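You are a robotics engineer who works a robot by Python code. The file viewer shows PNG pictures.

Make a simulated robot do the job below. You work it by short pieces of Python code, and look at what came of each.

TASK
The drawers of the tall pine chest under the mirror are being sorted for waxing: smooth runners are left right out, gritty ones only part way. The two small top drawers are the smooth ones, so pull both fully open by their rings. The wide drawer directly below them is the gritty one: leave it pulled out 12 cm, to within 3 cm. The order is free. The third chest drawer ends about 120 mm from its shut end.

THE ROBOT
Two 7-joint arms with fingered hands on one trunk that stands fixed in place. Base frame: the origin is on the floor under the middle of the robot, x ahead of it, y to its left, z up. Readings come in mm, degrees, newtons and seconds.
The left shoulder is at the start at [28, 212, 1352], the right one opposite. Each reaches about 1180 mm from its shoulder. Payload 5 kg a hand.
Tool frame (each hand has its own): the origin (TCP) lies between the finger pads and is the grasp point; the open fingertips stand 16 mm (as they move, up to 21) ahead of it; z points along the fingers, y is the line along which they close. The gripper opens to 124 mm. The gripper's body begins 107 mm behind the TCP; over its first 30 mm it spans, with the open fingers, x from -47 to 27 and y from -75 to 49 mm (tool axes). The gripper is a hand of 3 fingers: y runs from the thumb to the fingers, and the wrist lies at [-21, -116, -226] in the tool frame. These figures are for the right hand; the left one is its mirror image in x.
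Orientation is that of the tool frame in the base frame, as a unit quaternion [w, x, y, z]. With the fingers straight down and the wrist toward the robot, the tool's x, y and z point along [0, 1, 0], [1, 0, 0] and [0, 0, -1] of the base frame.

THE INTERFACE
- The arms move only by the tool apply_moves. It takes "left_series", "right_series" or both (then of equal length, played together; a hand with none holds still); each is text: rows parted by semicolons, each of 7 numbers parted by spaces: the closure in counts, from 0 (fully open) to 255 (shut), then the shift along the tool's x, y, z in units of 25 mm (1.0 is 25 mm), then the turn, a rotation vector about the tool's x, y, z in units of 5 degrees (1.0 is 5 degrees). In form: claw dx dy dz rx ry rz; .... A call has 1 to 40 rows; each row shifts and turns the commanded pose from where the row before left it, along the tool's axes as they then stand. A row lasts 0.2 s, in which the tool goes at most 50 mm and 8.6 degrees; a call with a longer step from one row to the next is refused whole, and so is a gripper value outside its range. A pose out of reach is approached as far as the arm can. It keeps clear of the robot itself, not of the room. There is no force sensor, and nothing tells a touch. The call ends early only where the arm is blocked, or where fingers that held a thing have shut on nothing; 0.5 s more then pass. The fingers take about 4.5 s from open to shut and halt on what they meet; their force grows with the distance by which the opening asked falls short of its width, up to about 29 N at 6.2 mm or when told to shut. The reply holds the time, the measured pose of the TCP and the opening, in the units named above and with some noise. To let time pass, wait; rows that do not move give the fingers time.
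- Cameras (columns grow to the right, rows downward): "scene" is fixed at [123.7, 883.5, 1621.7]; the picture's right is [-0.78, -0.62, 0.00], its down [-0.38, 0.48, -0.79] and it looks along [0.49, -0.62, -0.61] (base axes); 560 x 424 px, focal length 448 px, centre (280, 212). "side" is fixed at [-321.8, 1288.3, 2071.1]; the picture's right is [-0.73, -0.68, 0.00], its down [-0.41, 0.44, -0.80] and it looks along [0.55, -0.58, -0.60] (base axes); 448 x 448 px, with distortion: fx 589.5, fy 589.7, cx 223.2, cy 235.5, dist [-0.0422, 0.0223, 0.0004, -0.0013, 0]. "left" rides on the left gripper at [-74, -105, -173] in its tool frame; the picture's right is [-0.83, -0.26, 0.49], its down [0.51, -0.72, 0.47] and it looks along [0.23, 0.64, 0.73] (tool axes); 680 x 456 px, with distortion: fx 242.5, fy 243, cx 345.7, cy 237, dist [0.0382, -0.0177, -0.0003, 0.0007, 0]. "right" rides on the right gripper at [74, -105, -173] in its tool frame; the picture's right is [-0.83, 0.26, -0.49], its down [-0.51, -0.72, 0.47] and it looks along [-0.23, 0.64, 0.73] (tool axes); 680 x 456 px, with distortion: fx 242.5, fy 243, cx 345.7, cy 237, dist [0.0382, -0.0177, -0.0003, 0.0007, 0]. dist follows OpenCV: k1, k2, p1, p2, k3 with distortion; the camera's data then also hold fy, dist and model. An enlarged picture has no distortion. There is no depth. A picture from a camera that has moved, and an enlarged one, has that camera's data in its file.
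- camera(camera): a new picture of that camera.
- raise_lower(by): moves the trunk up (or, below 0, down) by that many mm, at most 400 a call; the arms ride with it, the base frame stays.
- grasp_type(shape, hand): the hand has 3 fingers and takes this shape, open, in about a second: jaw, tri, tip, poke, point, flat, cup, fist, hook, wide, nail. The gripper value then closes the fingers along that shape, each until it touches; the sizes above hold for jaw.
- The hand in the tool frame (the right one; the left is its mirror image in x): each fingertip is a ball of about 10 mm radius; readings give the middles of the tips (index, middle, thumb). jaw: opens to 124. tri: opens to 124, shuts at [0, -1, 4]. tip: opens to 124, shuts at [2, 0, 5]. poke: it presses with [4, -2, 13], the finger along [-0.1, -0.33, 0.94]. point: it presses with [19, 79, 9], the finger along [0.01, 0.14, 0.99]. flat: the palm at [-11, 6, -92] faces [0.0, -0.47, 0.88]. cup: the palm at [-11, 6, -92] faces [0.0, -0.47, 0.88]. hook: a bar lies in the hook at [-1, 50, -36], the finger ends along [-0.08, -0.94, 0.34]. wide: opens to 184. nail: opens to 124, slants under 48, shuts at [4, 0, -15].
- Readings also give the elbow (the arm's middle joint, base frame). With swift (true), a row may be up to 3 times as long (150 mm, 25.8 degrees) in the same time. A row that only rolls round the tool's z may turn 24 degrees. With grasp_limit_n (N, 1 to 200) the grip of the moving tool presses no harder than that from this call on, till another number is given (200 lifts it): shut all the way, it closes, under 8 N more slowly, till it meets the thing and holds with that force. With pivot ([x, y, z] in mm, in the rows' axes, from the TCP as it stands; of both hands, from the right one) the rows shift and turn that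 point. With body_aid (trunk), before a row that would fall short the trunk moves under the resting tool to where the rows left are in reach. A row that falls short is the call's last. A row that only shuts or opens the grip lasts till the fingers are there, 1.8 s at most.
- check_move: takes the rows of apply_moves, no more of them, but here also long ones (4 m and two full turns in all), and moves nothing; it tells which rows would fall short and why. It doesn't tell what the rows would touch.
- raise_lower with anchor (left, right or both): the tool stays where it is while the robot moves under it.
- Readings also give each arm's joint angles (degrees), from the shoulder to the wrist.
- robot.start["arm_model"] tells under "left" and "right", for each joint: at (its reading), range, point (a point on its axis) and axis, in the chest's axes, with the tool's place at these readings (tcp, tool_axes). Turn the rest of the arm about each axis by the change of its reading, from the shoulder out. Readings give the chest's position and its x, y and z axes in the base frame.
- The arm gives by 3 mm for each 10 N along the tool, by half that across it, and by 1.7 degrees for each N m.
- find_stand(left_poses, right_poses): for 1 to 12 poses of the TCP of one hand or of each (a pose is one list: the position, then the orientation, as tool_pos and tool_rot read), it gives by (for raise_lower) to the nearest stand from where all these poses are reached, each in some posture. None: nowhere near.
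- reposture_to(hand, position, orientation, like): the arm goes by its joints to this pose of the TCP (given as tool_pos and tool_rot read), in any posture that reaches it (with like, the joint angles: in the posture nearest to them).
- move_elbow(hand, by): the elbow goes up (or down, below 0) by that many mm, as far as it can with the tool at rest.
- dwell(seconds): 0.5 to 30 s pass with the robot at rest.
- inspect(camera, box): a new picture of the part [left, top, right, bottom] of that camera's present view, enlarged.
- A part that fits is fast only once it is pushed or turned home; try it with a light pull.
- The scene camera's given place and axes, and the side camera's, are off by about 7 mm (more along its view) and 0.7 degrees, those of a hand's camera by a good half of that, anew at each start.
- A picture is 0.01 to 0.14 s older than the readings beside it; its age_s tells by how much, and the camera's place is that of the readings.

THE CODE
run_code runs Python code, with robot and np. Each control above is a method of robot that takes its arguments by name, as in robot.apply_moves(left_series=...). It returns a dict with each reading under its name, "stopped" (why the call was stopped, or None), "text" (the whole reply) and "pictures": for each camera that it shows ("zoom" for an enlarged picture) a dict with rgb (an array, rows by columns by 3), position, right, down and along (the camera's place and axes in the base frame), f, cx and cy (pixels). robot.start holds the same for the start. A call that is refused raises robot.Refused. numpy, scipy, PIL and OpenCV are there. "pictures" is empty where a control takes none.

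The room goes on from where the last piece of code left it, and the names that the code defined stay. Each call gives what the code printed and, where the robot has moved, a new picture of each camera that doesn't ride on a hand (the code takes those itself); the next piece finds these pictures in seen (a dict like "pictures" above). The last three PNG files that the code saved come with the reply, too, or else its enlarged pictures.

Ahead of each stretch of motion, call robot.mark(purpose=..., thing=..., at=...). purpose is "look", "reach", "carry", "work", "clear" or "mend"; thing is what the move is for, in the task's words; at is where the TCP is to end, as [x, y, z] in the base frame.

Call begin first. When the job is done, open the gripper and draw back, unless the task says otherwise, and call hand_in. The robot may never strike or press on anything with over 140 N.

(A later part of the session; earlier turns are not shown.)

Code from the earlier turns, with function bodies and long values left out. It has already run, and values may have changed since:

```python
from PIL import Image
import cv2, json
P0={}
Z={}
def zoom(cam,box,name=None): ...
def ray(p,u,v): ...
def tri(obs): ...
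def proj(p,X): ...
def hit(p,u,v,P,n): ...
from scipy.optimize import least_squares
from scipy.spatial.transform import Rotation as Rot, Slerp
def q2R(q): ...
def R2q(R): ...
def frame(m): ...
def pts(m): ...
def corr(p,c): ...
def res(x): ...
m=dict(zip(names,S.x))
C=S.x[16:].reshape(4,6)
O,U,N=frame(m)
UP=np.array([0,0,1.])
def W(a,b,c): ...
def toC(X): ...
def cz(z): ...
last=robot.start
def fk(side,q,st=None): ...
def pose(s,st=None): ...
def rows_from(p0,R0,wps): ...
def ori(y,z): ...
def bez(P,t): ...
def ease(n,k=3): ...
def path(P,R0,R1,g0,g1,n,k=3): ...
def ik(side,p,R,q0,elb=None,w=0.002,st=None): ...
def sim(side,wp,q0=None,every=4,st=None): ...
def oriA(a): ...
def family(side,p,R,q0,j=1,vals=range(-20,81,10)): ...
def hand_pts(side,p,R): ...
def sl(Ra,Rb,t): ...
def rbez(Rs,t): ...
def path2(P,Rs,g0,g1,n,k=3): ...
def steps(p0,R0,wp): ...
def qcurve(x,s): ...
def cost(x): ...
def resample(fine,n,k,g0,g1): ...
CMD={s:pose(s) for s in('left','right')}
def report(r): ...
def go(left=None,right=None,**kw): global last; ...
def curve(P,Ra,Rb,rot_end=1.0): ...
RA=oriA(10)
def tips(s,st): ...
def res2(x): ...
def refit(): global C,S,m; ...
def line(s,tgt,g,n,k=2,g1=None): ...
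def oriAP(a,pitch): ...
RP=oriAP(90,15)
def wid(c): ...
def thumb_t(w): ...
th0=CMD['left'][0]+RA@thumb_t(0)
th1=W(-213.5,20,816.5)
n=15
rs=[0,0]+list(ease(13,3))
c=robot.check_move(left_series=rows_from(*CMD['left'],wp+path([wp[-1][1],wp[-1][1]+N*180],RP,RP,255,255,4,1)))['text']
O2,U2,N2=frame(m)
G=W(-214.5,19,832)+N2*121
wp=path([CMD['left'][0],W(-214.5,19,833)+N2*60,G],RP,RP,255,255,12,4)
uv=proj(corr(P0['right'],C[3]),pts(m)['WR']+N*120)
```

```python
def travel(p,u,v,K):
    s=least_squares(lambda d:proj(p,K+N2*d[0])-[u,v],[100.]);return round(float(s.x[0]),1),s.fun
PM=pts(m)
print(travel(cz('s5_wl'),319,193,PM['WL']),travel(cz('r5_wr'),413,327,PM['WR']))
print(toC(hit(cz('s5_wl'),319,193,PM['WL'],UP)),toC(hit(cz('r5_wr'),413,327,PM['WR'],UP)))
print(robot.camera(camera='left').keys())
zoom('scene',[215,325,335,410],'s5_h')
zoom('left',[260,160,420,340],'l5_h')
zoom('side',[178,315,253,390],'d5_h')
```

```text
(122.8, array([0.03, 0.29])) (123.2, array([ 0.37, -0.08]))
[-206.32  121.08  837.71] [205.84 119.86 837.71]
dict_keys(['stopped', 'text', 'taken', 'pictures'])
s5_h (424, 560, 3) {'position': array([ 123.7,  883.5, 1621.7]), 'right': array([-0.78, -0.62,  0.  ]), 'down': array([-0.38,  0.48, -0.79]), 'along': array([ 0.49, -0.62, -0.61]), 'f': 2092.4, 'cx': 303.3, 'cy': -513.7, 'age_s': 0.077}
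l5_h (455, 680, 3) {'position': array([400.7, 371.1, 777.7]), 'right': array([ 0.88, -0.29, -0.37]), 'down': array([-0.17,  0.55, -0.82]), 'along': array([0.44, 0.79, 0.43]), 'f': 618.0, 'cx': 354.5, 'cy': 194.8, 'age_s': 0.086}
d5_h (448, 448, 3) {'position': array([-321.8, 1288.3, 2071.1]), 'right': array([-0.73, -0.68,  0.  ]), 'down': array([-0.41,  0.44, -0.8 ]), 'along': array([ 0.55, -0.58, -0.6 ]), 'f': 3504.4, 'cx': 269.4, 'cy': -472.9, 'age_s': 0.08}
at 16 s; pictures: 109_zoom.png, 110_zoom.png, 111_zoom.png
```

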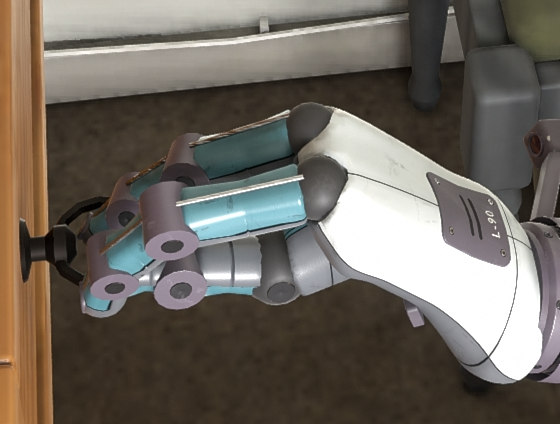

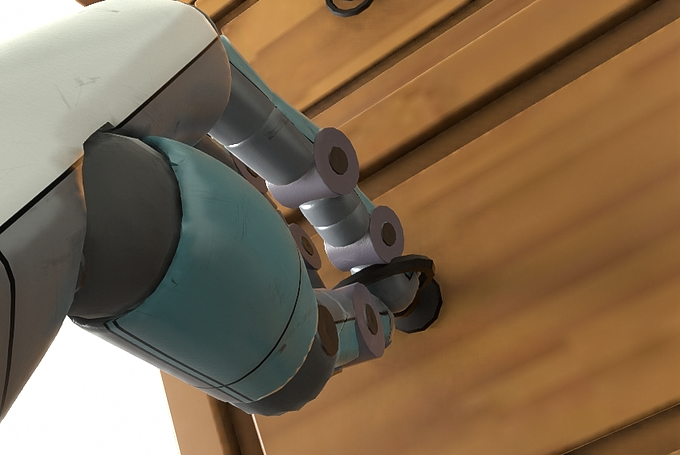

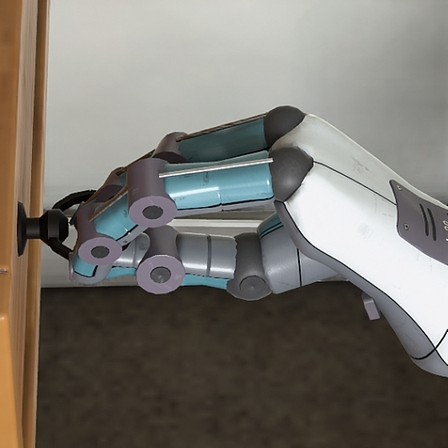

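```python
RS=oriAP(90,-2)
def thumb_t(w): return np.array([0,-(max(w,2)/2+10.5),3.4])
KR=toC(PM['TR']);print(KR)
cS=148;wS=wid(cS)
thS=W(KR[0]-5,KR[1]-7,KR[2]-56)
T=thS-RS@thumb_t(wS);print(toC(T))
p0,R0=CMD['left']
fine=curve([p0,p0+N*110,W(40,260,1090),T+N*130,T],RP,RS)
wp,L=resample(fine,20,4,cS,cS);print(L,steps(p0,R0,wp))
for g,p,R in wp:print(np.round(toC(p)),np.round(toC(p+R@thumb_t(wS))))
G=W(KR[0]-10,KR[1]+20,KR[2]-5)
tail=path([T,G],RS,RP,cS,255,4,1)+path([G,G+N*450],RP,RP,255,255,9,1)
c=robot.check_move(left_series=rows_from(p0,R0,wp+tail))['text'];print(c)
sim('left',wp+tail,every=3)
```

```text
[ 179.58   -3.27 1099.87]
[ 174.58   -5.65 1078.71]
12.737422419626343 (np.float64(36.0), np.float64(1.1))
[-213.  149.  833.] [-213.  154.  798.]
[-208.  165.  838.] [-208.  170.  803.]
[-194.  184.  851.] [-194.  189.  816.]
[-171.  200.  873.] [-171.  204.  838.]
[-145.  209.  896.] [-145.  213.  861.]
[-117.  214.  918.] [-117.  217.  883.]
[-89. 216. 941.] [-89. 218. 906.]
[-61. 214. 962.] [-61. 216. 927.]
[-32. 209. 983.] [-32. 210. 948.]
[  -2.  201. 1003.] [ -2. 202. 967.]
[  27.  190. 1021.] [ 27. 190. 985.]
[  55.  176. 1037.] [  55.  175. 1002.]
[  83.  158. 1051.] [  83.  157. 1016.]
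[ 109.  136. 1062.] [ 109.  134. 1027.]
[ 133.  110. 1071.] [ 133.  108. 1036.]
[ 152.   80. 1076.] [ 152.   78. 1041.]
[ 166.   47. 1078.] [ 166.   44. 1043.]
[ 172.   21. 1079.] [ 172.   17. 1044.]
[ 174.    3. 1079.] [ 174.   -1. 1044.]
[ 175.   -6. 1079.] [ 175.  -10. 1044.]
every row is in reach
left fingertips at the last pose, as now bent (base frame): [[540.0, 45.0, 1096.0], [520.0, 68.0, 1104.0], [528.0, 51.0, 1089.0]]
3 [ -9.  -3.  20. 102.  39.  41. -38.] err 0.0 tcp [-194.  184.  851.] elb [-388.  824.  896.] wr [-216.  430.  789.]
6 [ -7. -10.  16. 110.  36.  39. -45.] err 0.0 tcp [-117.  214.  918.] elb [-336.  850.  896.] wr [-139.  457.  843.]
9 [  0. -15.  13. 112.  33.  36. -53.] err 0.0 tcp [-32. 209. 983.] elb [-265.  837.  891.] wr [-53. 448. 898.]
12 [ 11. -17.  11. 107.  31.  34. -58.] err 0.0 tcp [  55.  176. 1037.] elb [-189.  790.  891.] wr [ 34. 410. 941.]
15 [ 24. -15.  12.  96.  29.  37. -60.] err 0.0 tcp [ 133.  110. 1071.] elb [-130.  706.  902.] wr [111. 339. 963.]
18 [ 35.  -8.  12.  80.  29.  42. -56.] err 0.0 tcp [ 172.   21. 1079.] elb [-105.  604.  923.] wr [151. 244. 959.]
21 [ 37.  -9.  15.  79.  31.  38. -58.] err 0.0 tcp [ 173.   -0. 1083.] elb [-90. 598. 932.] wr [152. 230. 976.]
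24 [ 39. -22.  26.  91.  34.  20. -71.] err 0.0 tcp [ 170.   17. 1095.] elb [-18. 668. 962.] wr [ 148.  265. 1041.]
27 [ 24. -34.  17. 105.  30.  22. -73.] err 0.0 tcp [ 170.  167. 1095.] elb [-36. 810. 962.] wr [ 148.  415. 1041.]
30 [  5. -40.  -0. 114.  24.  30. -73.] err 0.0 tcp [ 170.  317. 1095.] elb [-88. 935. 984.] wr [ 148.  565. 1041.]
33 [-14. -40. -21. 117.  19.  43. -75.] err 0.0 tcp [ 170.  467. 1095.] elb [-164. 1028. 1021.] wr [ 148.  715. 1041.]
at 16 s; pictures: scene, side
```

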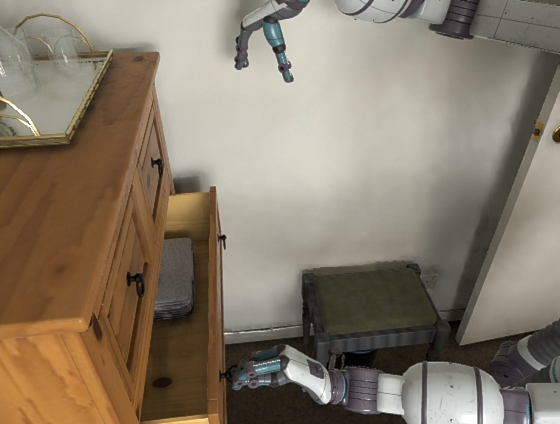

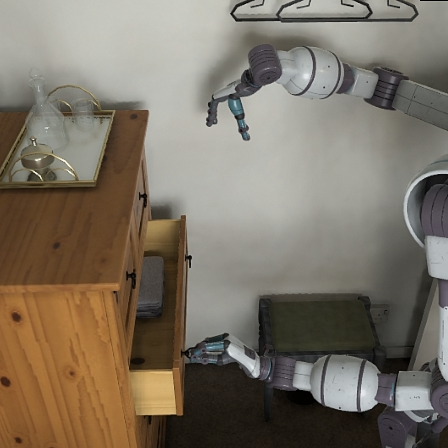

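```python
cS=129;wS=wid(cS)
T=thS-RS@thumb_t(wS);print(toC(T))
fine=curve([p0,p0+N*100,W(40,240,1095),T+N*130,T],RP,RS)
wp,L=resample(fine,18,4,cS,cS);print(L,steps(p0,R0,wp))
robot.mark(purpose='clear',thing='left ring of the wide drawer',at=[float(v) for v in p0])
r=go(left=[(170,p0,R0)])
if r['stopped'] is None and r['left_gripper_width']>30:
    robot.mark(purpose='reach',thing='ring of the right small top drawer',at=[float(v) for v in T])
    r=go(left=wp);print([toC(x) for x in tips('left',last)])
    zoom('left',[295,225,415,365],'l6')
    zoom('scene',[135,140,195,190],'s6')
    zoom('side',[125,180,170,225],'d6')
```

```text
[ 174.58   -5.48 1083.48]
12.534535771091337 (np.float64(40.1), np.float64(1.3))
stopped None clock 17.2 chest [7.3, -0.6, 1357.0]
left [-212.97  140.24  833.4 ] err [1.05 0.24 1.4 ] rot err [-0.18  0.19  0.08] w 42.1 [[-8.2, 30.7, 5.3], [15.4, 31.3, 5.2], [0.1, -30.7, 3.2]] q [-5.8, -0.1, 22.8, 97.8, 41.2, 38.6, -36.5] elb [-391.  786.  888.]
right [ 314.61  242.79 1248.8 ] err [ 0.35  0.07 -0.3 ] rot err [0. 0. 0.] w 123.6 [[8.5, 71.3, 4.0], [-16.1, 71.6, 4.5], [0.3, -72.2, 2.1]] q [99.8, 14.3, -70.2, 86.7, 50.5, -94.0, 63.9] elb [ 398.  737. 1337.]
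stopped None clock 21.4 chest [7.5, -0.4, 1356.9]
left [ 174.83   -4.73 1084.3 ] err [0.26 0.75 0.82] rot err [ 0.09  0.23 -0.17] w 59.6 [[-9.5, 40.2, 4.8], [15.6, 39.9, 5.2], [-0.8, -41.6, 3.3]] q [38.3, 14.1, -16.0, 75.5, 67.8, 60.2, -72.8] elb [-207.  471.  944.]
right [ 314.47  242.5  1248.4 ] err [ 0.21 -0.21 -0.7 ] rot err [0. 0. 0.] w 123.6 [[8.5, 71.3, 4.0], [-16.1, 71.6, 4.5], [0.3, -72.2, 2.1]] q [99.8, 14.3, -70.2, 86.7, 50.5, -94.0, 63.9] elb [ 400.  732. 1335.]
[array([ 184.2 ,   -8.23, 1124.67]), array([ 159.1 ,   -8.54, 1124.3 ]), array([ 175.74,   -9.42, 1042.84])]
l6 (455, 680, 3) {'position': array([794.1, 212.9, 973.7]), 'right': array([ 0.94, -0.23, -0.24]), 'down': array([-0.01,  0.71, -0.71]), 'along': array([0.34, 0.67, 0.66]), 'f': 797.0, 'cx': 309.7, 'cy': 39.3, 'age_s': 0.067}
s6 (424, 560, 3) {'position': array([ 123.7,  883.5, 1621.7]), 'right': array([-0.78, -0.62,  0.  ]), 'down': array([-0.38,  0.48, -0.79]), 'along': array([ 0.49, -0.62, -0.61]), 'f': 3802.3, 'cx': 1255.2, 'cy': 610.6, 'age_s': 0.091}
d6 (448, 448, 3) {'position': array([-321.8, 1288.3, 2071.1]), 'right': array([-0.73, -0.68,  0.  ]), 'down': array([-0.41,  0.44, -0.8 ]), 'along': array([ 0.55, -0.58, -0.6 ]), 'f': 5858.3, 'cx': 977.0, 'cy': 551.9, 'age_s': 0.094}
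at 21 s; pictures: scene, side, 116_zoom.png, 117_zoom.png, 118_zoom.png
```

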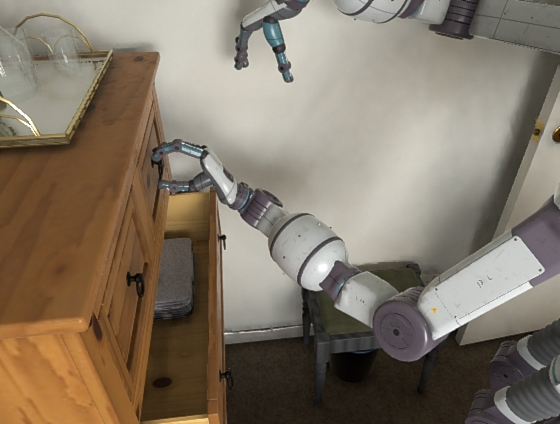

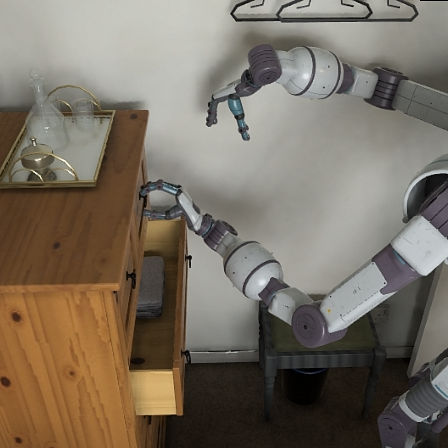

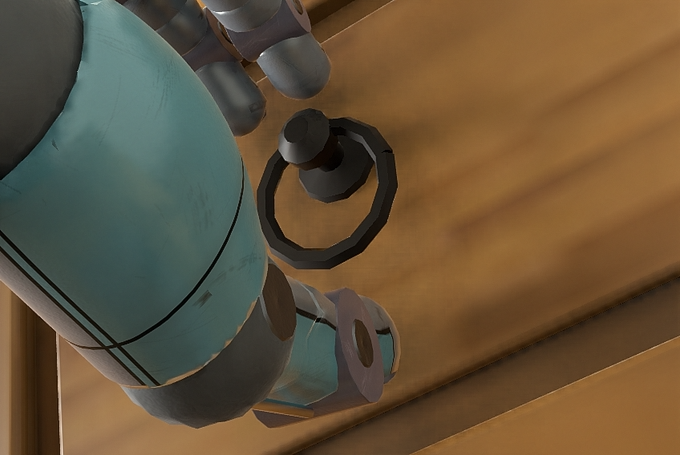

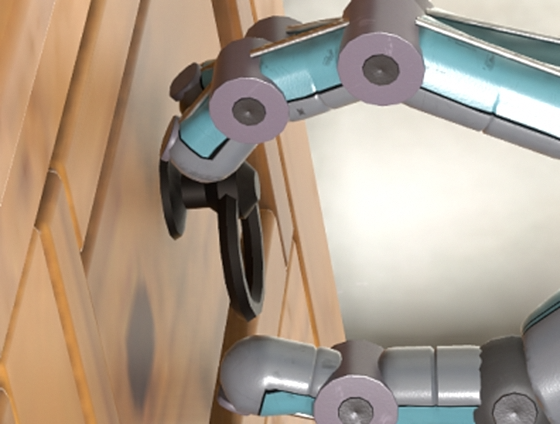

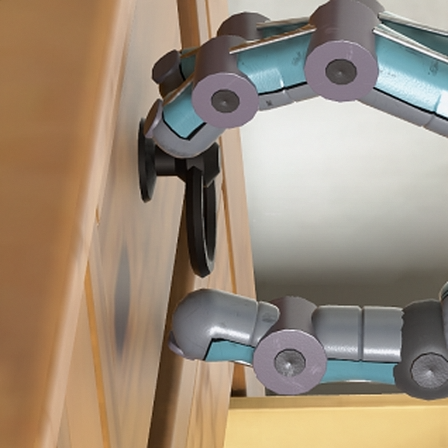

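```python
TT=tips('left',last)
for z,uv in(('s6',(257,372)),('d6',(208,325))):
    print(z,'thumb pred',proj(cz(z),TT[2]),'seen->',toC(hit(cz(z),*uv,TT[2],U)),'knob',proj(cz(z),PM['TR']),'plate',proj(cz(z),PM['pTR']),'bar',proj(cz(z),PM['TR']-8*N-37.2*UP))
print('l6 knob',proj(cz('l6'),PM['TR']),toC(hit(cz('l6'),295,131,PM['TR'],N)),[proj(cz('l6'),x) for x in TT])
def overlay(z,K,ang,fn,extra=[]):
    im=np.ascontiguousarray(Z[z]['rgb']).copy();im=cv2.resize(im,None,fx=2,fy=2,interpolation=cv2.INTER_CUBIC)
    a=np.radians(ang);d=np.sin(a)*N2-np.cos(a)*UP;H=K-8*N2
    for t in np.linspace(0,2*np.pi,40):
        for X,col in((H+18.7*d+18.5*(np.cos(t)*U2+np.sin(t)*d),(0,255,0)),(K-23.4*N2+13.5*(np.cos(t)*U2+np.sin(t)*UP),(0,200,255))):
            cv2.circle(im,tuple(int(v) for v in np.round(proj(cz(z),X)*2)),2,col,-1)
    for X in extra: cv2.circle(im,tuple(int(v) for v in np.round(proj(cz(z),X)*2)),3,(255,0,0),-1)
    Image.fromarray(im).save(fn)
overlay('s6',PM['TR'],0,'a.png',TT);overlay('l6',PM['TR'],0,'b.png',TT)
p=zoom('right',[85,130,205,230],'r6');overlay('r6',PM['TR'],0,'c.png',TT)
```

```text
s6 thumb pred [267.66 372.06] seen-> [ 175.74  -12.19 1043.05] knob [256.61 185.1 ] plate [172.46 190.77] bar [249.85 304.31]
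d6 thumb pred [213.42 321.46] seen-> [ 175.74  -11.14 1041.48] knob [219.2  157.87] plate [145.73 159.22] bar [202.95 260.78]
l6 knob [306.85 129.67] [ 176.1    -3.27 1101.51] [array([308.1 ,  63.84]), array([241.19, 105.74]), array([364.7 , 338.57])]
r6 (455, 680, 3) {'position': array([ 680.1,  183. , 1420.6]), 'right': array([ 0.26, -0.83,  0.49]), 'down': array([-0.72, -0.51, -0.47]), 'along': array([ 0.64, -0.23, -0.73]), 'f': 1121.9, 'cx': 1253.5, 'cy': 486.5, 'age_s': 0.081}
at 21 s; pictures: a.png, b.png, c.png
```

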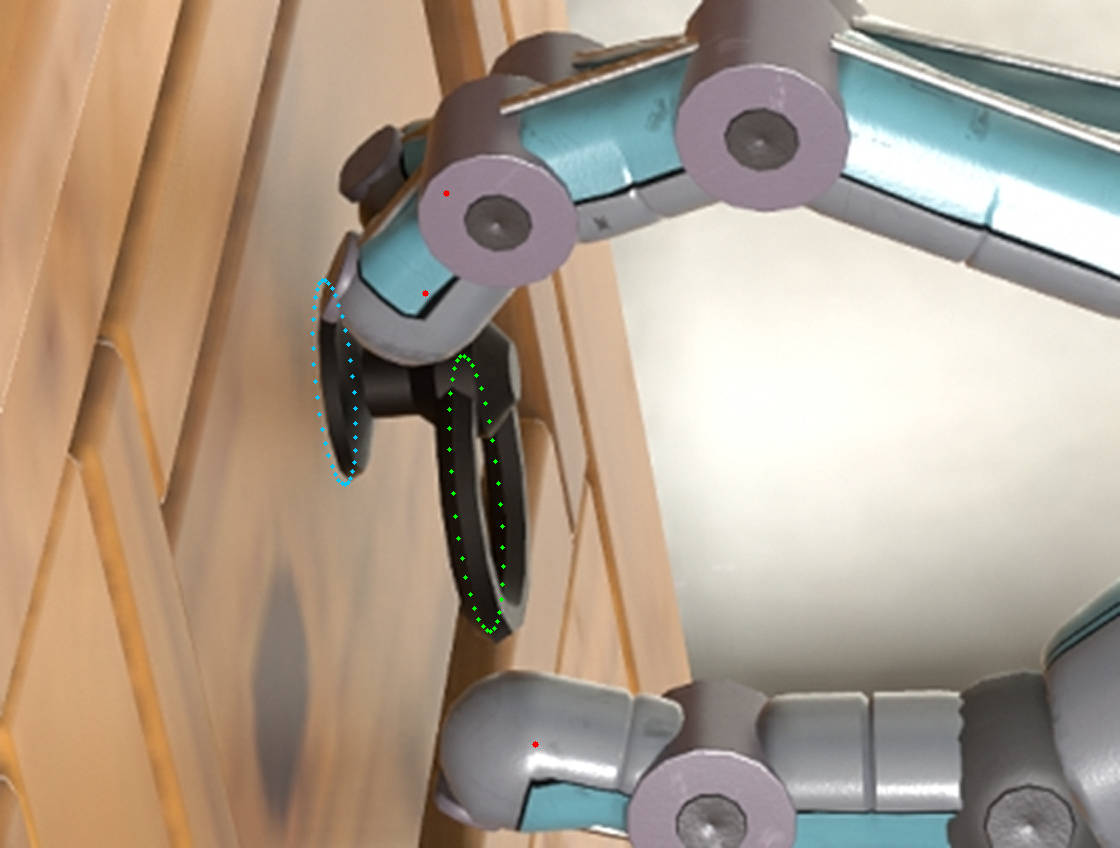

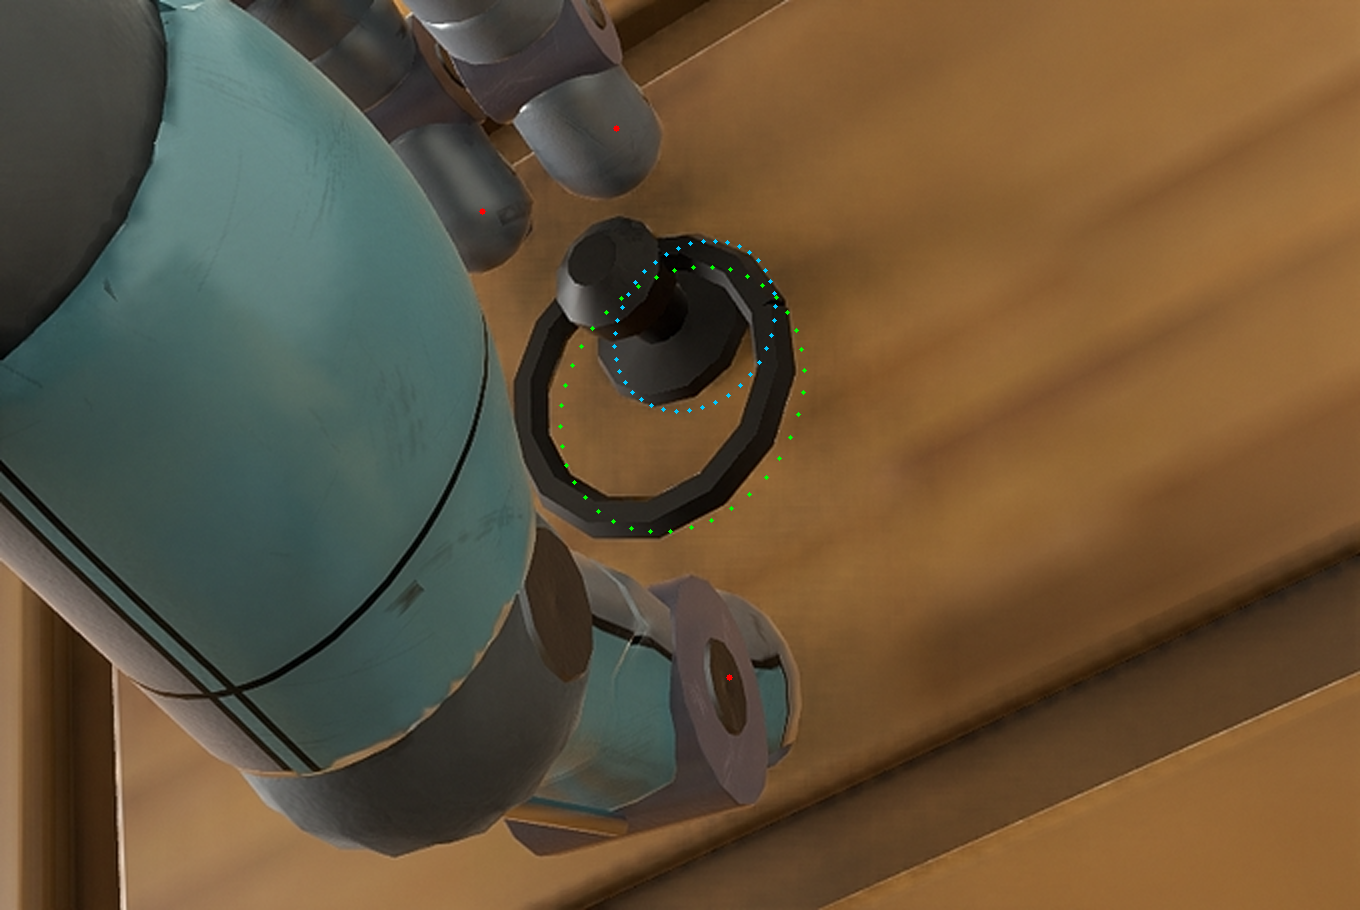

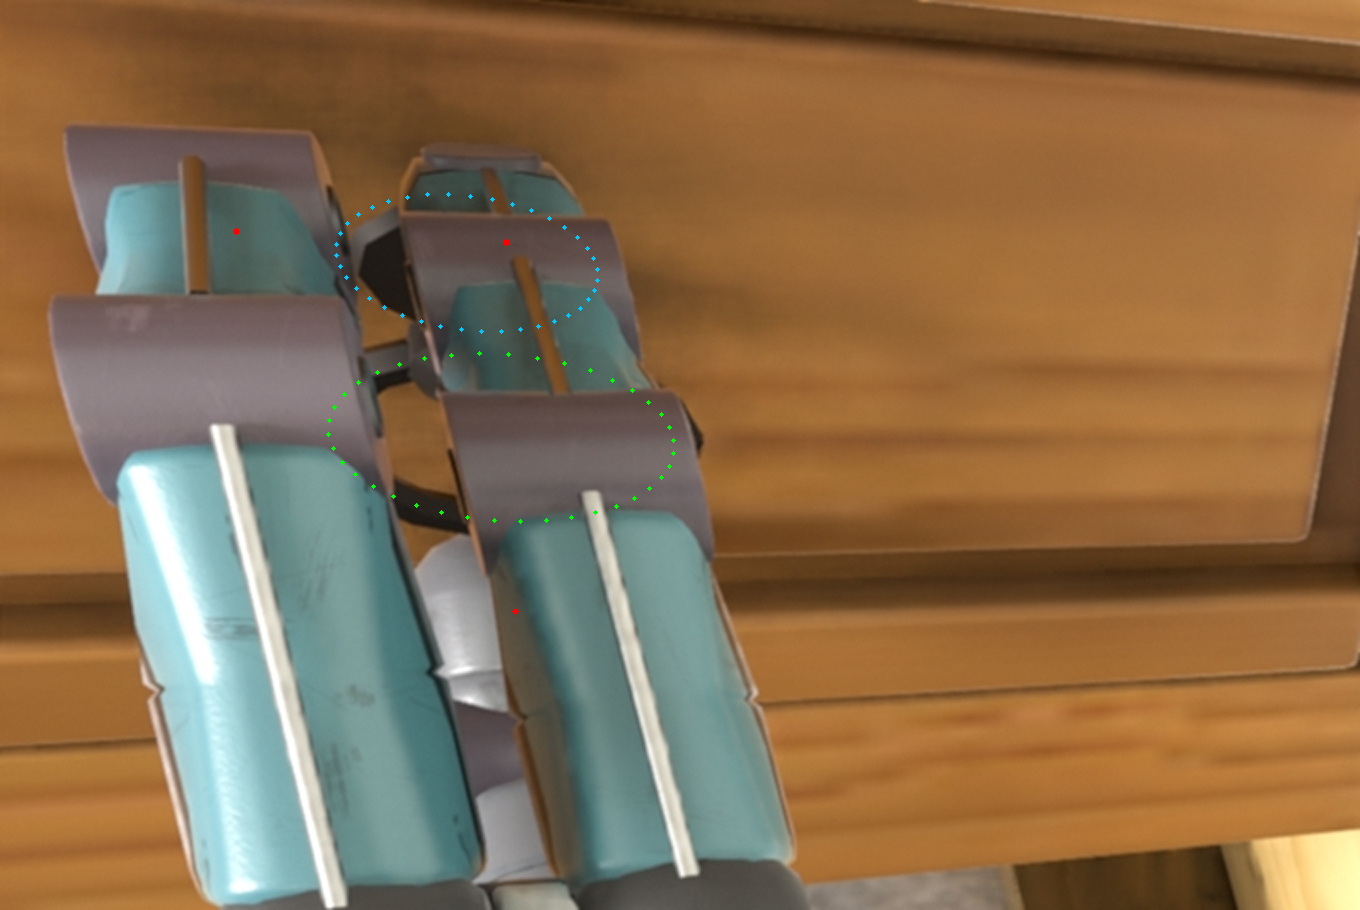

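```python
def scoop(H,th_now,w0):
    # H: hinge in chest coordinates as the arm reads; th_now: thumb ball now
    off=CMD['left'][0]+CMD['left'][1]@thumb_t(w0)-th_now
    u0=toC(th_now)[0]-H[0]
    tab=[(u0,-3.8,-55,0,0),(u0,-4.2,-51,0,0),(u0,-3.8,-47.5,0,0),(u0,-1.5,-44.5,0,.05),(-4,4,-40,10,.2),(-5,11,-35,20,.4),(-6.5,18,-31,30,.6),(-8,24,-27.5,40,.8),(-9,28,-25.5,50,.94),(-9.5,29.5,-24.7,57,1)]
    wp=[]
    for u,n,z,dc,f in tab:
        R=sl(RS,RP,f);th=W(H[0]+u,H[1]+n,H[2]+z)
        wp.append((cS+dc,th+off-R@thumb_t(w0-0.48*dc),R))
    return wp
HR=np.array([178,-9,1100.])
wp=scoop(HR,W(175.3,-9.6,1043.2),59.6);print([toC(p) for g,p,R in wp])
robot.mark(purpose='reach',thing='ring of the right small top drawer',at=[float(v) for v in wp[-1][1]])
r=go(left=wp);print([toC(x) for x in tips('left',last)])
zoom('left',[300,235,400,335],'l7')
zoom('scene',[138,138,198,188],'s7')
```

```text
[array([ 174.58,   -8.68, 1085.28]), array([ 174.58,   -9.08, 1089.28]), array([ 174.58,   -8.68, 1092.78]), array([ 174.58,   -6.98, 1095.85]), array([ 173.28,   -3.21, 1098.1 ]), array([ 172.28,    1.73, 1100.79]), array([ 170.78,    6.96, 1102.37]), array([ 169.28,   11.47, 1103.38]), array([ 168.28,   14.78, 1102.91]), array([ 167.78,   16.21, 1102.02])]
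stopped None clock 23.9 chest [7.8, -0.2, 1357.0]
left [ 167.57   14.15 1102.9 ] err [-0.21 -2.06  0.88] rot err [-0.32 -0.15  0.  ] w 32.0 [[-7.6, 25.5, 4.9], [15.5, 25.8, 5.6], [0.1, -28.3, 3.7]] q [35.4, 12.7, -13.4, 91.0, 93.5, 55.0, -98.9] elb [-211.  493.  932.]
right [ 314.61  242.22 1248.5 ] err [ 0.35 -0.5  -0.6 ] rot err [0. 0. 0.] w 123.6 [[8.5, 71.3, 4.0], [-16.1, 71.6, 4.5], [0.3, -72.2, 2.1]] q [99.8, 14.3, -70.2, 86.7, 50.5, -94.0, 63.9] elb [ 399.  733. 1336.]
[array([ 175.18,    2.97, 1126.33]), array([ 152.08,    2.16, 1126.43]), array([ 167.48,   17.74, 1074.59])]
l7 (455, 680, 3) {'position': array([ 759.1,  185.3, 1045.6]), 'right': array([ 0.88, -0.3 , -0.38]), 'down': array([-0.17,  0.55, -0.82]), 'along': array([0.45, 0.78, 0.43]), 'f': 1112.5, 'cx': 320.4, 'cy': 9.0, 'age_s': 0.062}
s7 (424, 560, 3) {'position': array([ 123.7,  883.5, 1621.7]), 'right': array([-0.78, -0.62,  0.  ]), 'down': array([-0.38,  0.48, -0.79]), 'along': array([ 0.49, -0.62, -0.61]), 'f': 3802.3, 'cx': 1229.8, 'cy': 627.5, 'age_s': 0.086}
at 24 s; pictures: scene, side, 122_zoom.png, 123_zoom.png
```

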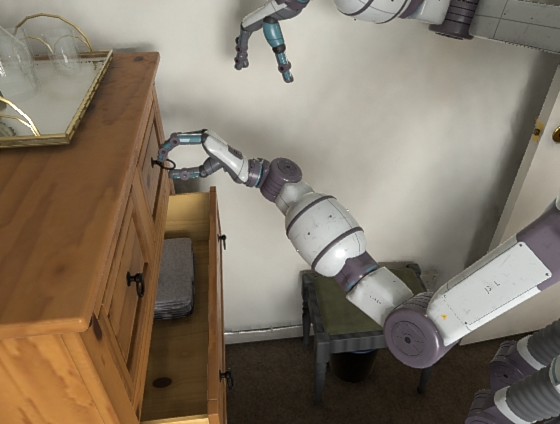

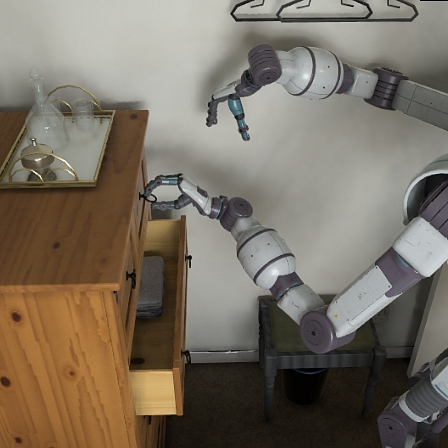

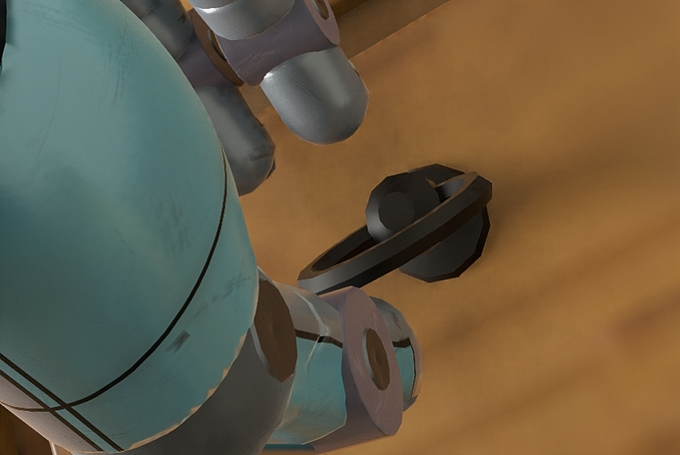

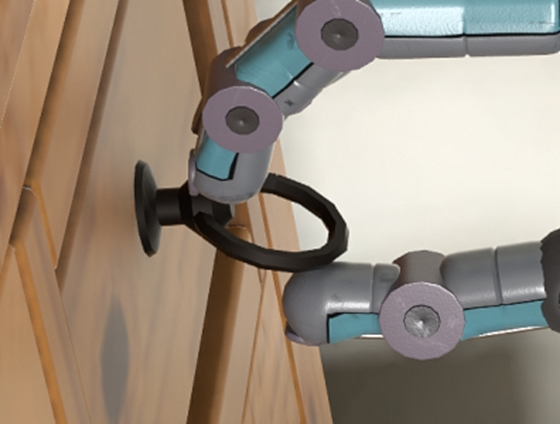

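```python
G=W(169.2,20.3,1093.3)
robot.mark(purpose='reach',thing='ring of the right small top drawer',at=[float(v) for v in G])
r=go(left=line('left',G,255,6,1)+[(255,G,RP)]);print([toC(x) for x in tips('left',last)])
zoom('left',[300,235,400,335],'l8')
if r['stopped'] is None and r['left_fingertips'][0][1]<9:
    G2=W(168.7,20.3,1095.5)+N2*190
    robot.mark(purpose='work',thing='right small top drawer, by its ring',at=[float(v) for v in G2])
    r=go(left=path([G,G2-N2*95,G2],RP,RP,255,255,13,4))
    zoom('left',[300,235,400,335],'l9')
    P9=robot.camera(camera='right')['pictures']['right']
    Image.fromarray(P9['rgb']).resize((1360,912),Image.LANCZOS).save('r.png')
    Image.fromarray(np.hstack([Z['l8']['rgb'],Z['l9']['rgb']])).save('a.png')
```

```text
stopped None clock 25.7 chest [8.6, 2.2, 1357.9]
left [ 167.78   18.04 1091.5 ] err [-1.42 -2.26 -1.8 ] rot err [-0.19  0.41 -0.21] w 0.2 [[-7.6, 5.4, 5.5], [15.2, 0.7, 0.1], [-2.1, -3.9, 1.9]] q [35.0, 12.4, -13.6, 90.5, 92.6, 55.6, -97.9] elb [-214.  498.  927.]
right [ 314.33  241.65 1247.2 ] err [ 0.07 -1.06 -1.9 ] rot err [0. 0. 0.] w 123.6 [[8.5, 71.3, 4.0], [-16.1, 71.6, 4.5], [0.3, -72.2, 2.1]] q [99.8, 14.3, -70.2, 86.7, 50.5, -94.0, 63.9] elb [ 401.  731. 1337.]
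[array([ 175.32,   11.28, 1095.33]), array([ 152.58,   17.88, 1092.13]), array([ 169.88,   17.18, 1087.25])]
l8 (455, 680, 3) {'position': array([ 757.2,  183.8, 1034.1]), 'right': array([ 0.88, -0.29, -0.38]), 'down': array([-0.17,  0.55, -0.82]), 'along': array([0.45, 0.78, 0.43]), 'f': 1112.5, 'cx': 320.4, 'cy': 9.0, 'age_s': 0.092}
stopped None clock 28.8 chest [8.5, 2.5, 1357.7]
left [ 166.94  207.12 1093.2 ] err [-2.51 -3.18 -2.3 ] rot err [ 0.47  0.55 -0.33] w 0.2 [[-9.4, 4.7, 5.2], [15.4, 0.4, 1.1], [-1.2, -4.4, 1.5]] q [26.1, 12.5, -28.4, 108.5, 91.7, 72.2, -108.1] elb [-259.  552.  899.]
right [ 312.63  243.92 1247.9 ] err [-1.63  1.2  -1.2 ] rot err [ 0.   -0.16  0.  ] w 123.6 [[8.5, 71.3, 4.0], [-16.1, 71.6, 4.5], [0.3, -72.2, 2.1]] q [99.9, 14.3, -70.1, 86.7, 50.5, -94.1, 63.9] elb [ 401.  731. 1337.]
l9 (455, 680, 3) {'position': array([ 622.7,   48.3, 1039.4]), 'right': array([ 0.88, -0.29, -0.38]), 'down': array([-0.18,  0.54, -0.82]), 'along': array([0.45, 0.79, 0.42]), 'f': 1112.5, 'cx': 320.4, 'cy': 9.0, 'age_s': 0.085}
at 29 s; pictures: scene, side, r.png, a.png
```

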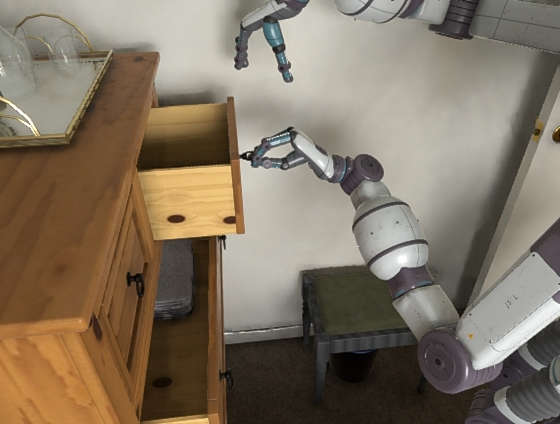

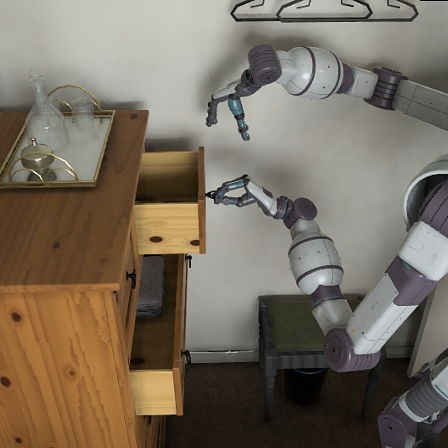

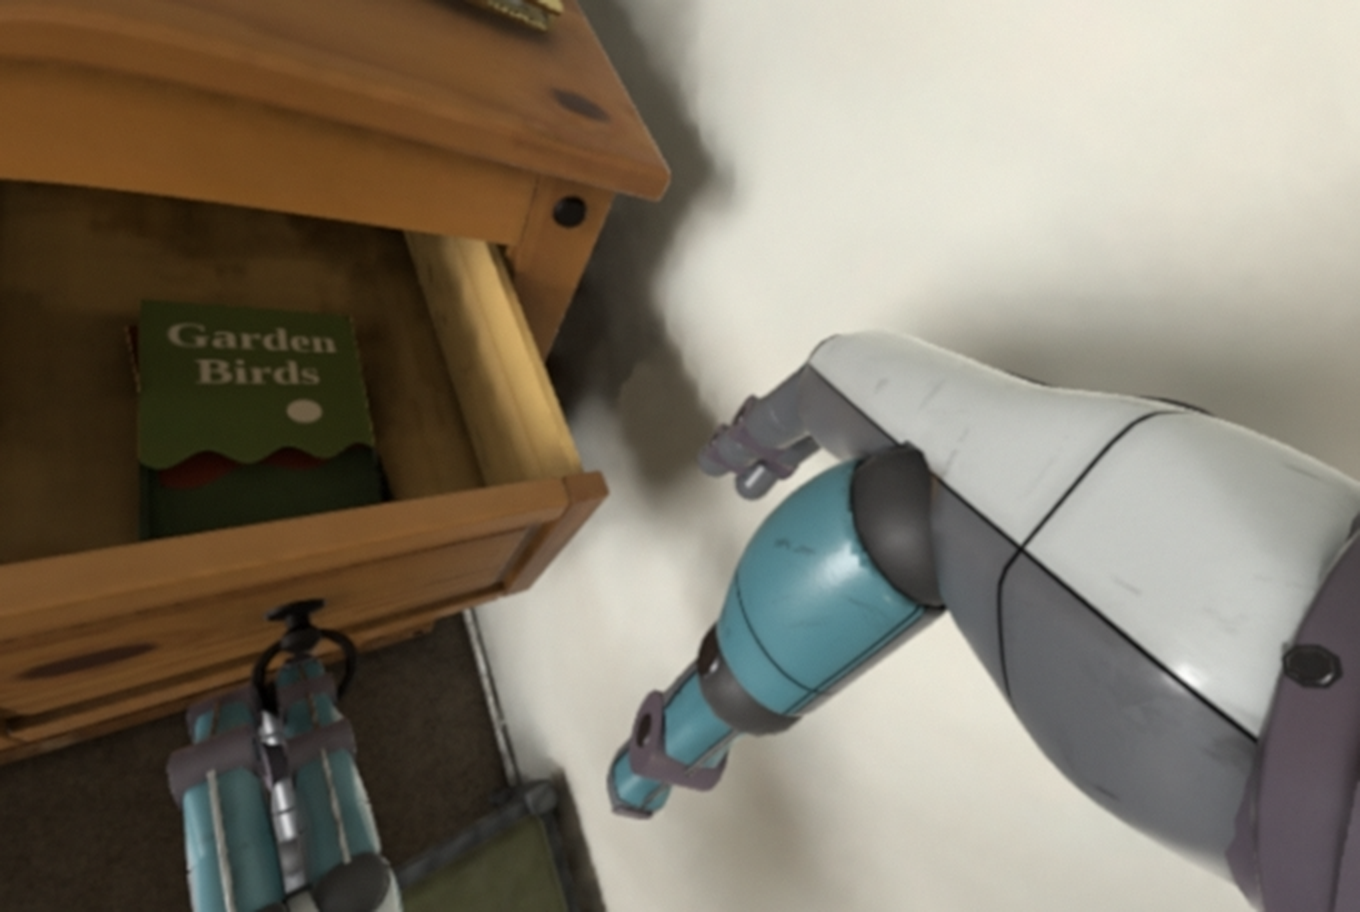

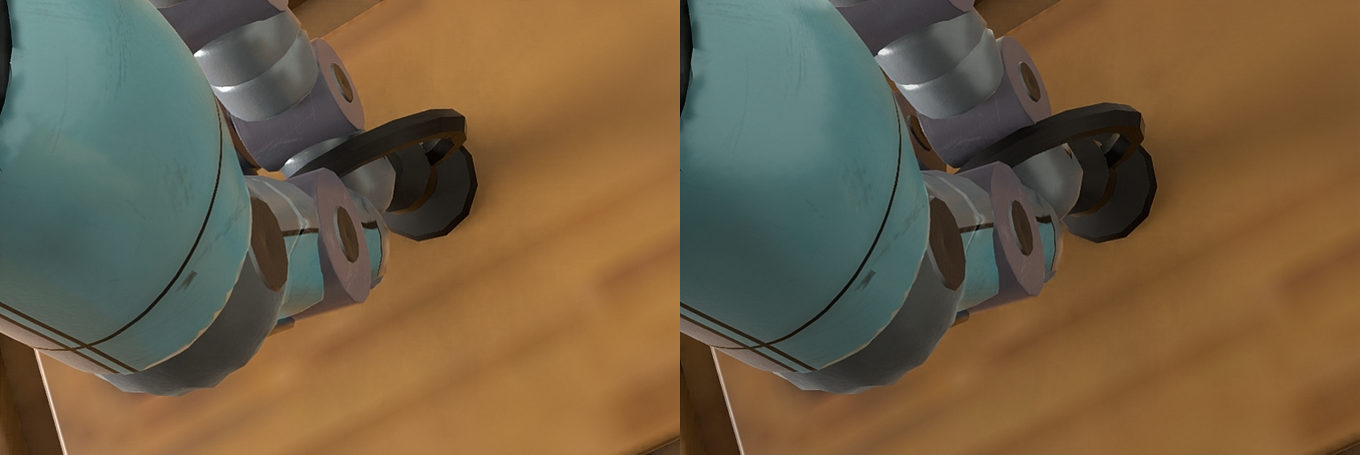

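```python
p=zoom('right',[0,70,270,200],'r9')
im=np.clip((p['rgb']/255.)**0.5*255,0,255).astype(np.uint8);Image.fromarray(im).resize((1360,910)).save('a.png')
pr9=corr(P9,C[3])
print([toC(hit(pr9,u/2,v/2,[0,0,1005],UP)) for u,v in[(20,182),(200,198),(403,232)]])
print(toC(hit(pr9,403/2,232/2,W(315,0,0),U)),toC(hit(pr9,483/2,483/2,W(315,0,0),U)))
print(travel(pr9,300/2,648/2,PM['TR']))
print(robot.check_move(left_series=rows_from(*CMD['left'],line('left',CMD['left'][0]+N2*260,255,13,1)))['text'])
```

```text
r9 (455, 680, 3) {'position': array([ 680.4,  183.1, 1420.2]), 'right': array([ 0.26, -0.83,  0.49]), 'down': array([-0.72, -0.51, -0.47]), 'along': array([ 0.64, -0.23, -0.73]), 'f': 589.1, 'cx': 861.1, 'cy': 478.8, 'age_s': 0.065}
[array([  56.24, -242.15, 1005.  ]), array([ 162.64, -247.16, 1005.  ]), array([ 318.  , -240.63, 1005.  ])]
[ 315.   -228.79 1014.75] [ 315.     69.31 1010.54]
(190.2, array([ 0.65, -0.12]))
every row is in reach
left fingertips at the last pose, as now bent (base frame): [[535.0, 49.0, 1098.0], [515.0, 62.0, 1095.0], [526.0, 51.0, 1091.0]]
at 29 s; pictures: scene, side, a.png
```

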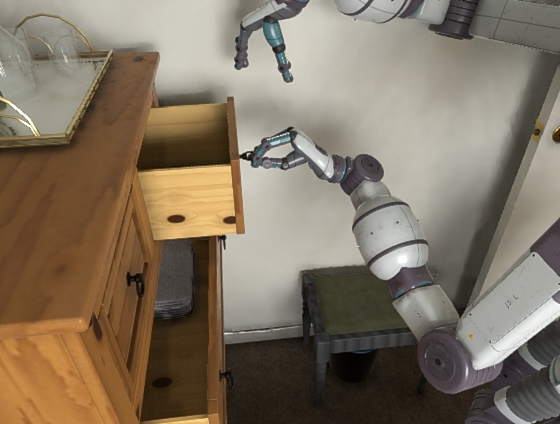

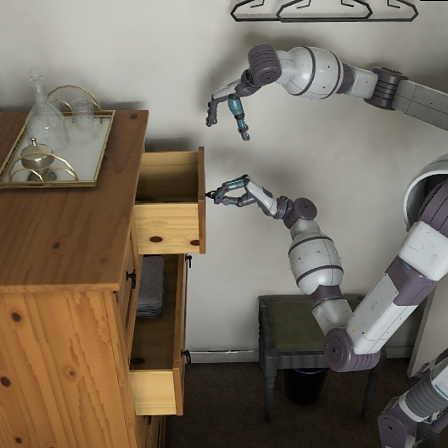

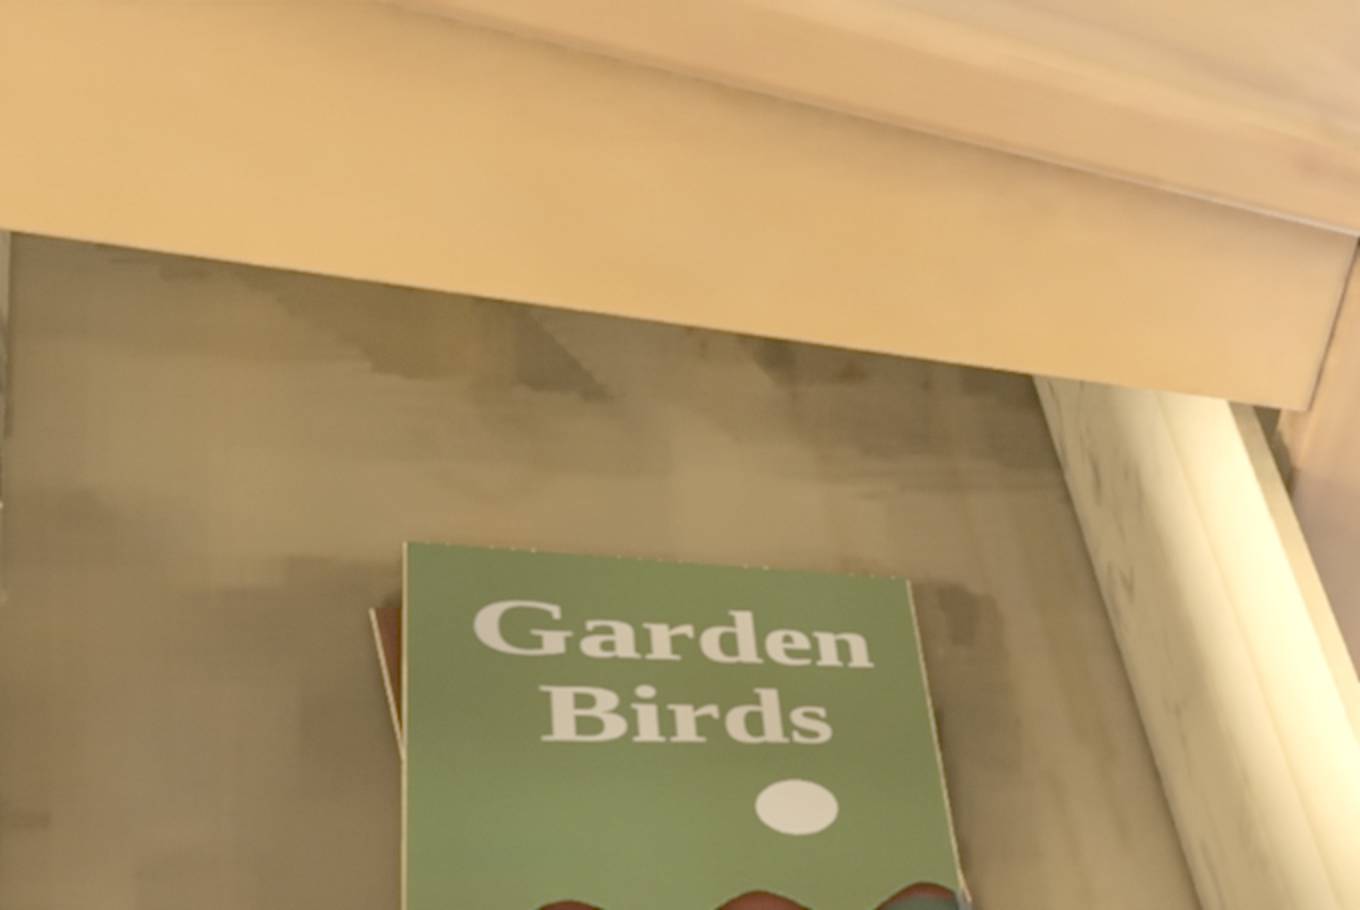

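```python
G0=W(168.7,20.3,1095.5)
robot.mark(purpose='work',thing='right small top drawer, by its ring',at=[float(v) for v in G0+N2*340])
d=190
for d in(230,255,280,305,330,355,380,405):
    r=go(left=line('left',G0+N2*d,255,4 if d==230 else 3,1))
    e=(pose('left')[0]-CMD['left'][0])@N2
    print('==',d,e)
    if r['stopped'] or e<-6 or r['left_fingertips'][0][1]>9 or r['left_fingertips'][0][2]>9:break
zoom('left',[300,235,400,335],'l10')
P10=robot.camera(camera='right')['pictures']['right']
Image.fromarray(P10['rgb']).resize((1360,912),Image.LANCZOS).save('r.png')
Image.fromarray(Z['l10']['rgb']).save('a.png')
```

```text
stopped None clock 30.0 chest [8.6, 2.2, 1357.9]
left [ 167.25  249.12 1092.3 ] err [-2.36 -1.17 -3.2 ] rot err [ 0.23  0.45 -0.48] w 0.2 [[-9.4, 4.7, 5.2], [15.6, 0.8, 1.2], [-1.2, -4.4, 1.5]] q [24.8, 12.2, -32.1, 111.1, 90.1, 75.7, -109.8] elb [-265.  563.  896.]
right [ 313.13  242.15 1248.7 ] err [-1.13 -0.56 -0.4 ] rot err [ 0.   -0.16  0.  ] w 123.6 [[8.5, 71.3, 4.0], [-16.1, 71.6, 4.5], [0.3, -72.2, 2.1]] q [99.8, 14.3, -70.2, 86.7, 50.5, -94.1, 63.9] elb [ 401.  731. 1337.]
== 230 -1.1842408488528364
stopped None clock 31.1 chest [8.8, 2.4, 1357.9]
left [ 167.34  271.54 1093.6 ] err [-2.37 -3.76 -1.9 ] rot err [ 0.25  0.75 -0.44] w 0.2 [[-7.4, 5.0, 5.3], [15.6, 0.8, 1.2], [-1.2, -4.4, 1.5]] q [24.6, 12.5, -35.0, 112.4, 89.3, 78.6, -110.8] elb [-265.  564.  895.]
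right [ 313.2   242.08 1248.6 ] err [-1.06 -0.64 -0.5 ] rot err [ 0.   -0.16  0.  ] w 123.6 [[8.5, 71.3, 4.0], [-16.1, 71.6, 4.5], [0.3, -72.2, 2.1]] q [99.8, 14.3, -70.2, 86.7, 50.5, -94.1, 63.9] elb [ 401.  731. 1337.]
== 255 -3.7688443606938566
stopped None clock 32.1 chest [8.7, 2.1, 1357.8]
left [ 167.15  297.35 1093.1 ] err [-2.66 -2.95 -2.4 ] rot err [ 0.32  0.56 -0.45] w 0.2 [[-9.4, 4.6, 5.1], [15.1, 0.1, 0.9], [-0.8, -4.9, 2.5]] q [23.4, 11.3, -36.5, 113.6, 87.3, 79.5, -111.9] elb [-267.  578.  890.]
right [ 313.34  242.22 1248.8 ] err [-0.92 -0.49 -0.3 ] rot err [0. 0. 0.] w 123.6 [[8.5, 71.3, 4.0], [-16.1, 71.6, 4.5], [0.3, -72.2, 2.1]] q [99.8, 14.3, -70.2, 86.7, 50.5, -94.1, 63.9] elb [ 401.  731. 1337.]
== 280 -2.960251368206134
stopped None clock 33.1 chest [8.4, 2.3, 1356.7]
left [ 167.45  323.37 1093.5 ] err [-2.45 -1.93 -2.  ] rot err [ 0.3   0.63 -0.53] w 0.2 [[-9.4, 4.6, 5.1], [14.6, 0.4, 2.0], [-0.8, -4.9, 2.5]] q [24.6, 12.9, -41.2, 114.5, 87.4, 84.3, -112.8] elb [-268.  565.  896.]
right [ 312.91  242.5  1248.8 ] err [-1.34 -0.21 -0.3 ] rot err [ 0.   -0.16  0.  ] w 123.6 [[8.5, 71.3, 4.0], [-16.1, 71.6, 4.5], [0.3, -72.2, 2.1]] q [99.7, 14.3, -70.2, 86.7, 50.5, -94.0, 63.9] elb [ 401.  731. 1337.]
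== 305 -1.9379543299077517
stopped None clock 34.1 chest [10.7, 3.1, 1357.2]
left [ 166.69  342.67 1092.3 ] err [-3.31 -7.62 -3.2 ] rot err [ 0.32  0.56 -0.45] w 0.2 [[-8.8, 6.9, 4.6], [14.2, 1.3, 1.9], [-1.3, -3.5, 2.1]] q [23.6, 11.7, -42.5, 115.3, 85.4, 85.1, -113.7] elb [-268.  577.  891.]
right [ 315.74  239.96 1247.5 ] err [ 1.48 -2.76 -1.6 ] rot err [ 0.16 -0.16  0.  ] w 123.6 [[8.5, 71.3, 4.0], [-16.1, 71.6, 4.5], [0.3, -72.2, 2.1]] q [99.7, 14.3, -70.2, 86.6, 50.5, -94.0, 63.9] elb [ 398.  734. 1335.]
== 330 -7.6365086797573944
l10 (455, 680, 3) {'position': array([ 528. ,  -46.8, 1037.9]), 'right': array([ 0.88, -0.29, -0.38]), 'down': array([-0.18,  0.54, -0.82]), 'along': array([0.44, 0.79, 0.42]), 'f': 1112.5, 'cx': 320.4, 'cy': 9.0, 'age_s': 0.09}
at 34 s; pictures: scene, side, r.png, a.png
```

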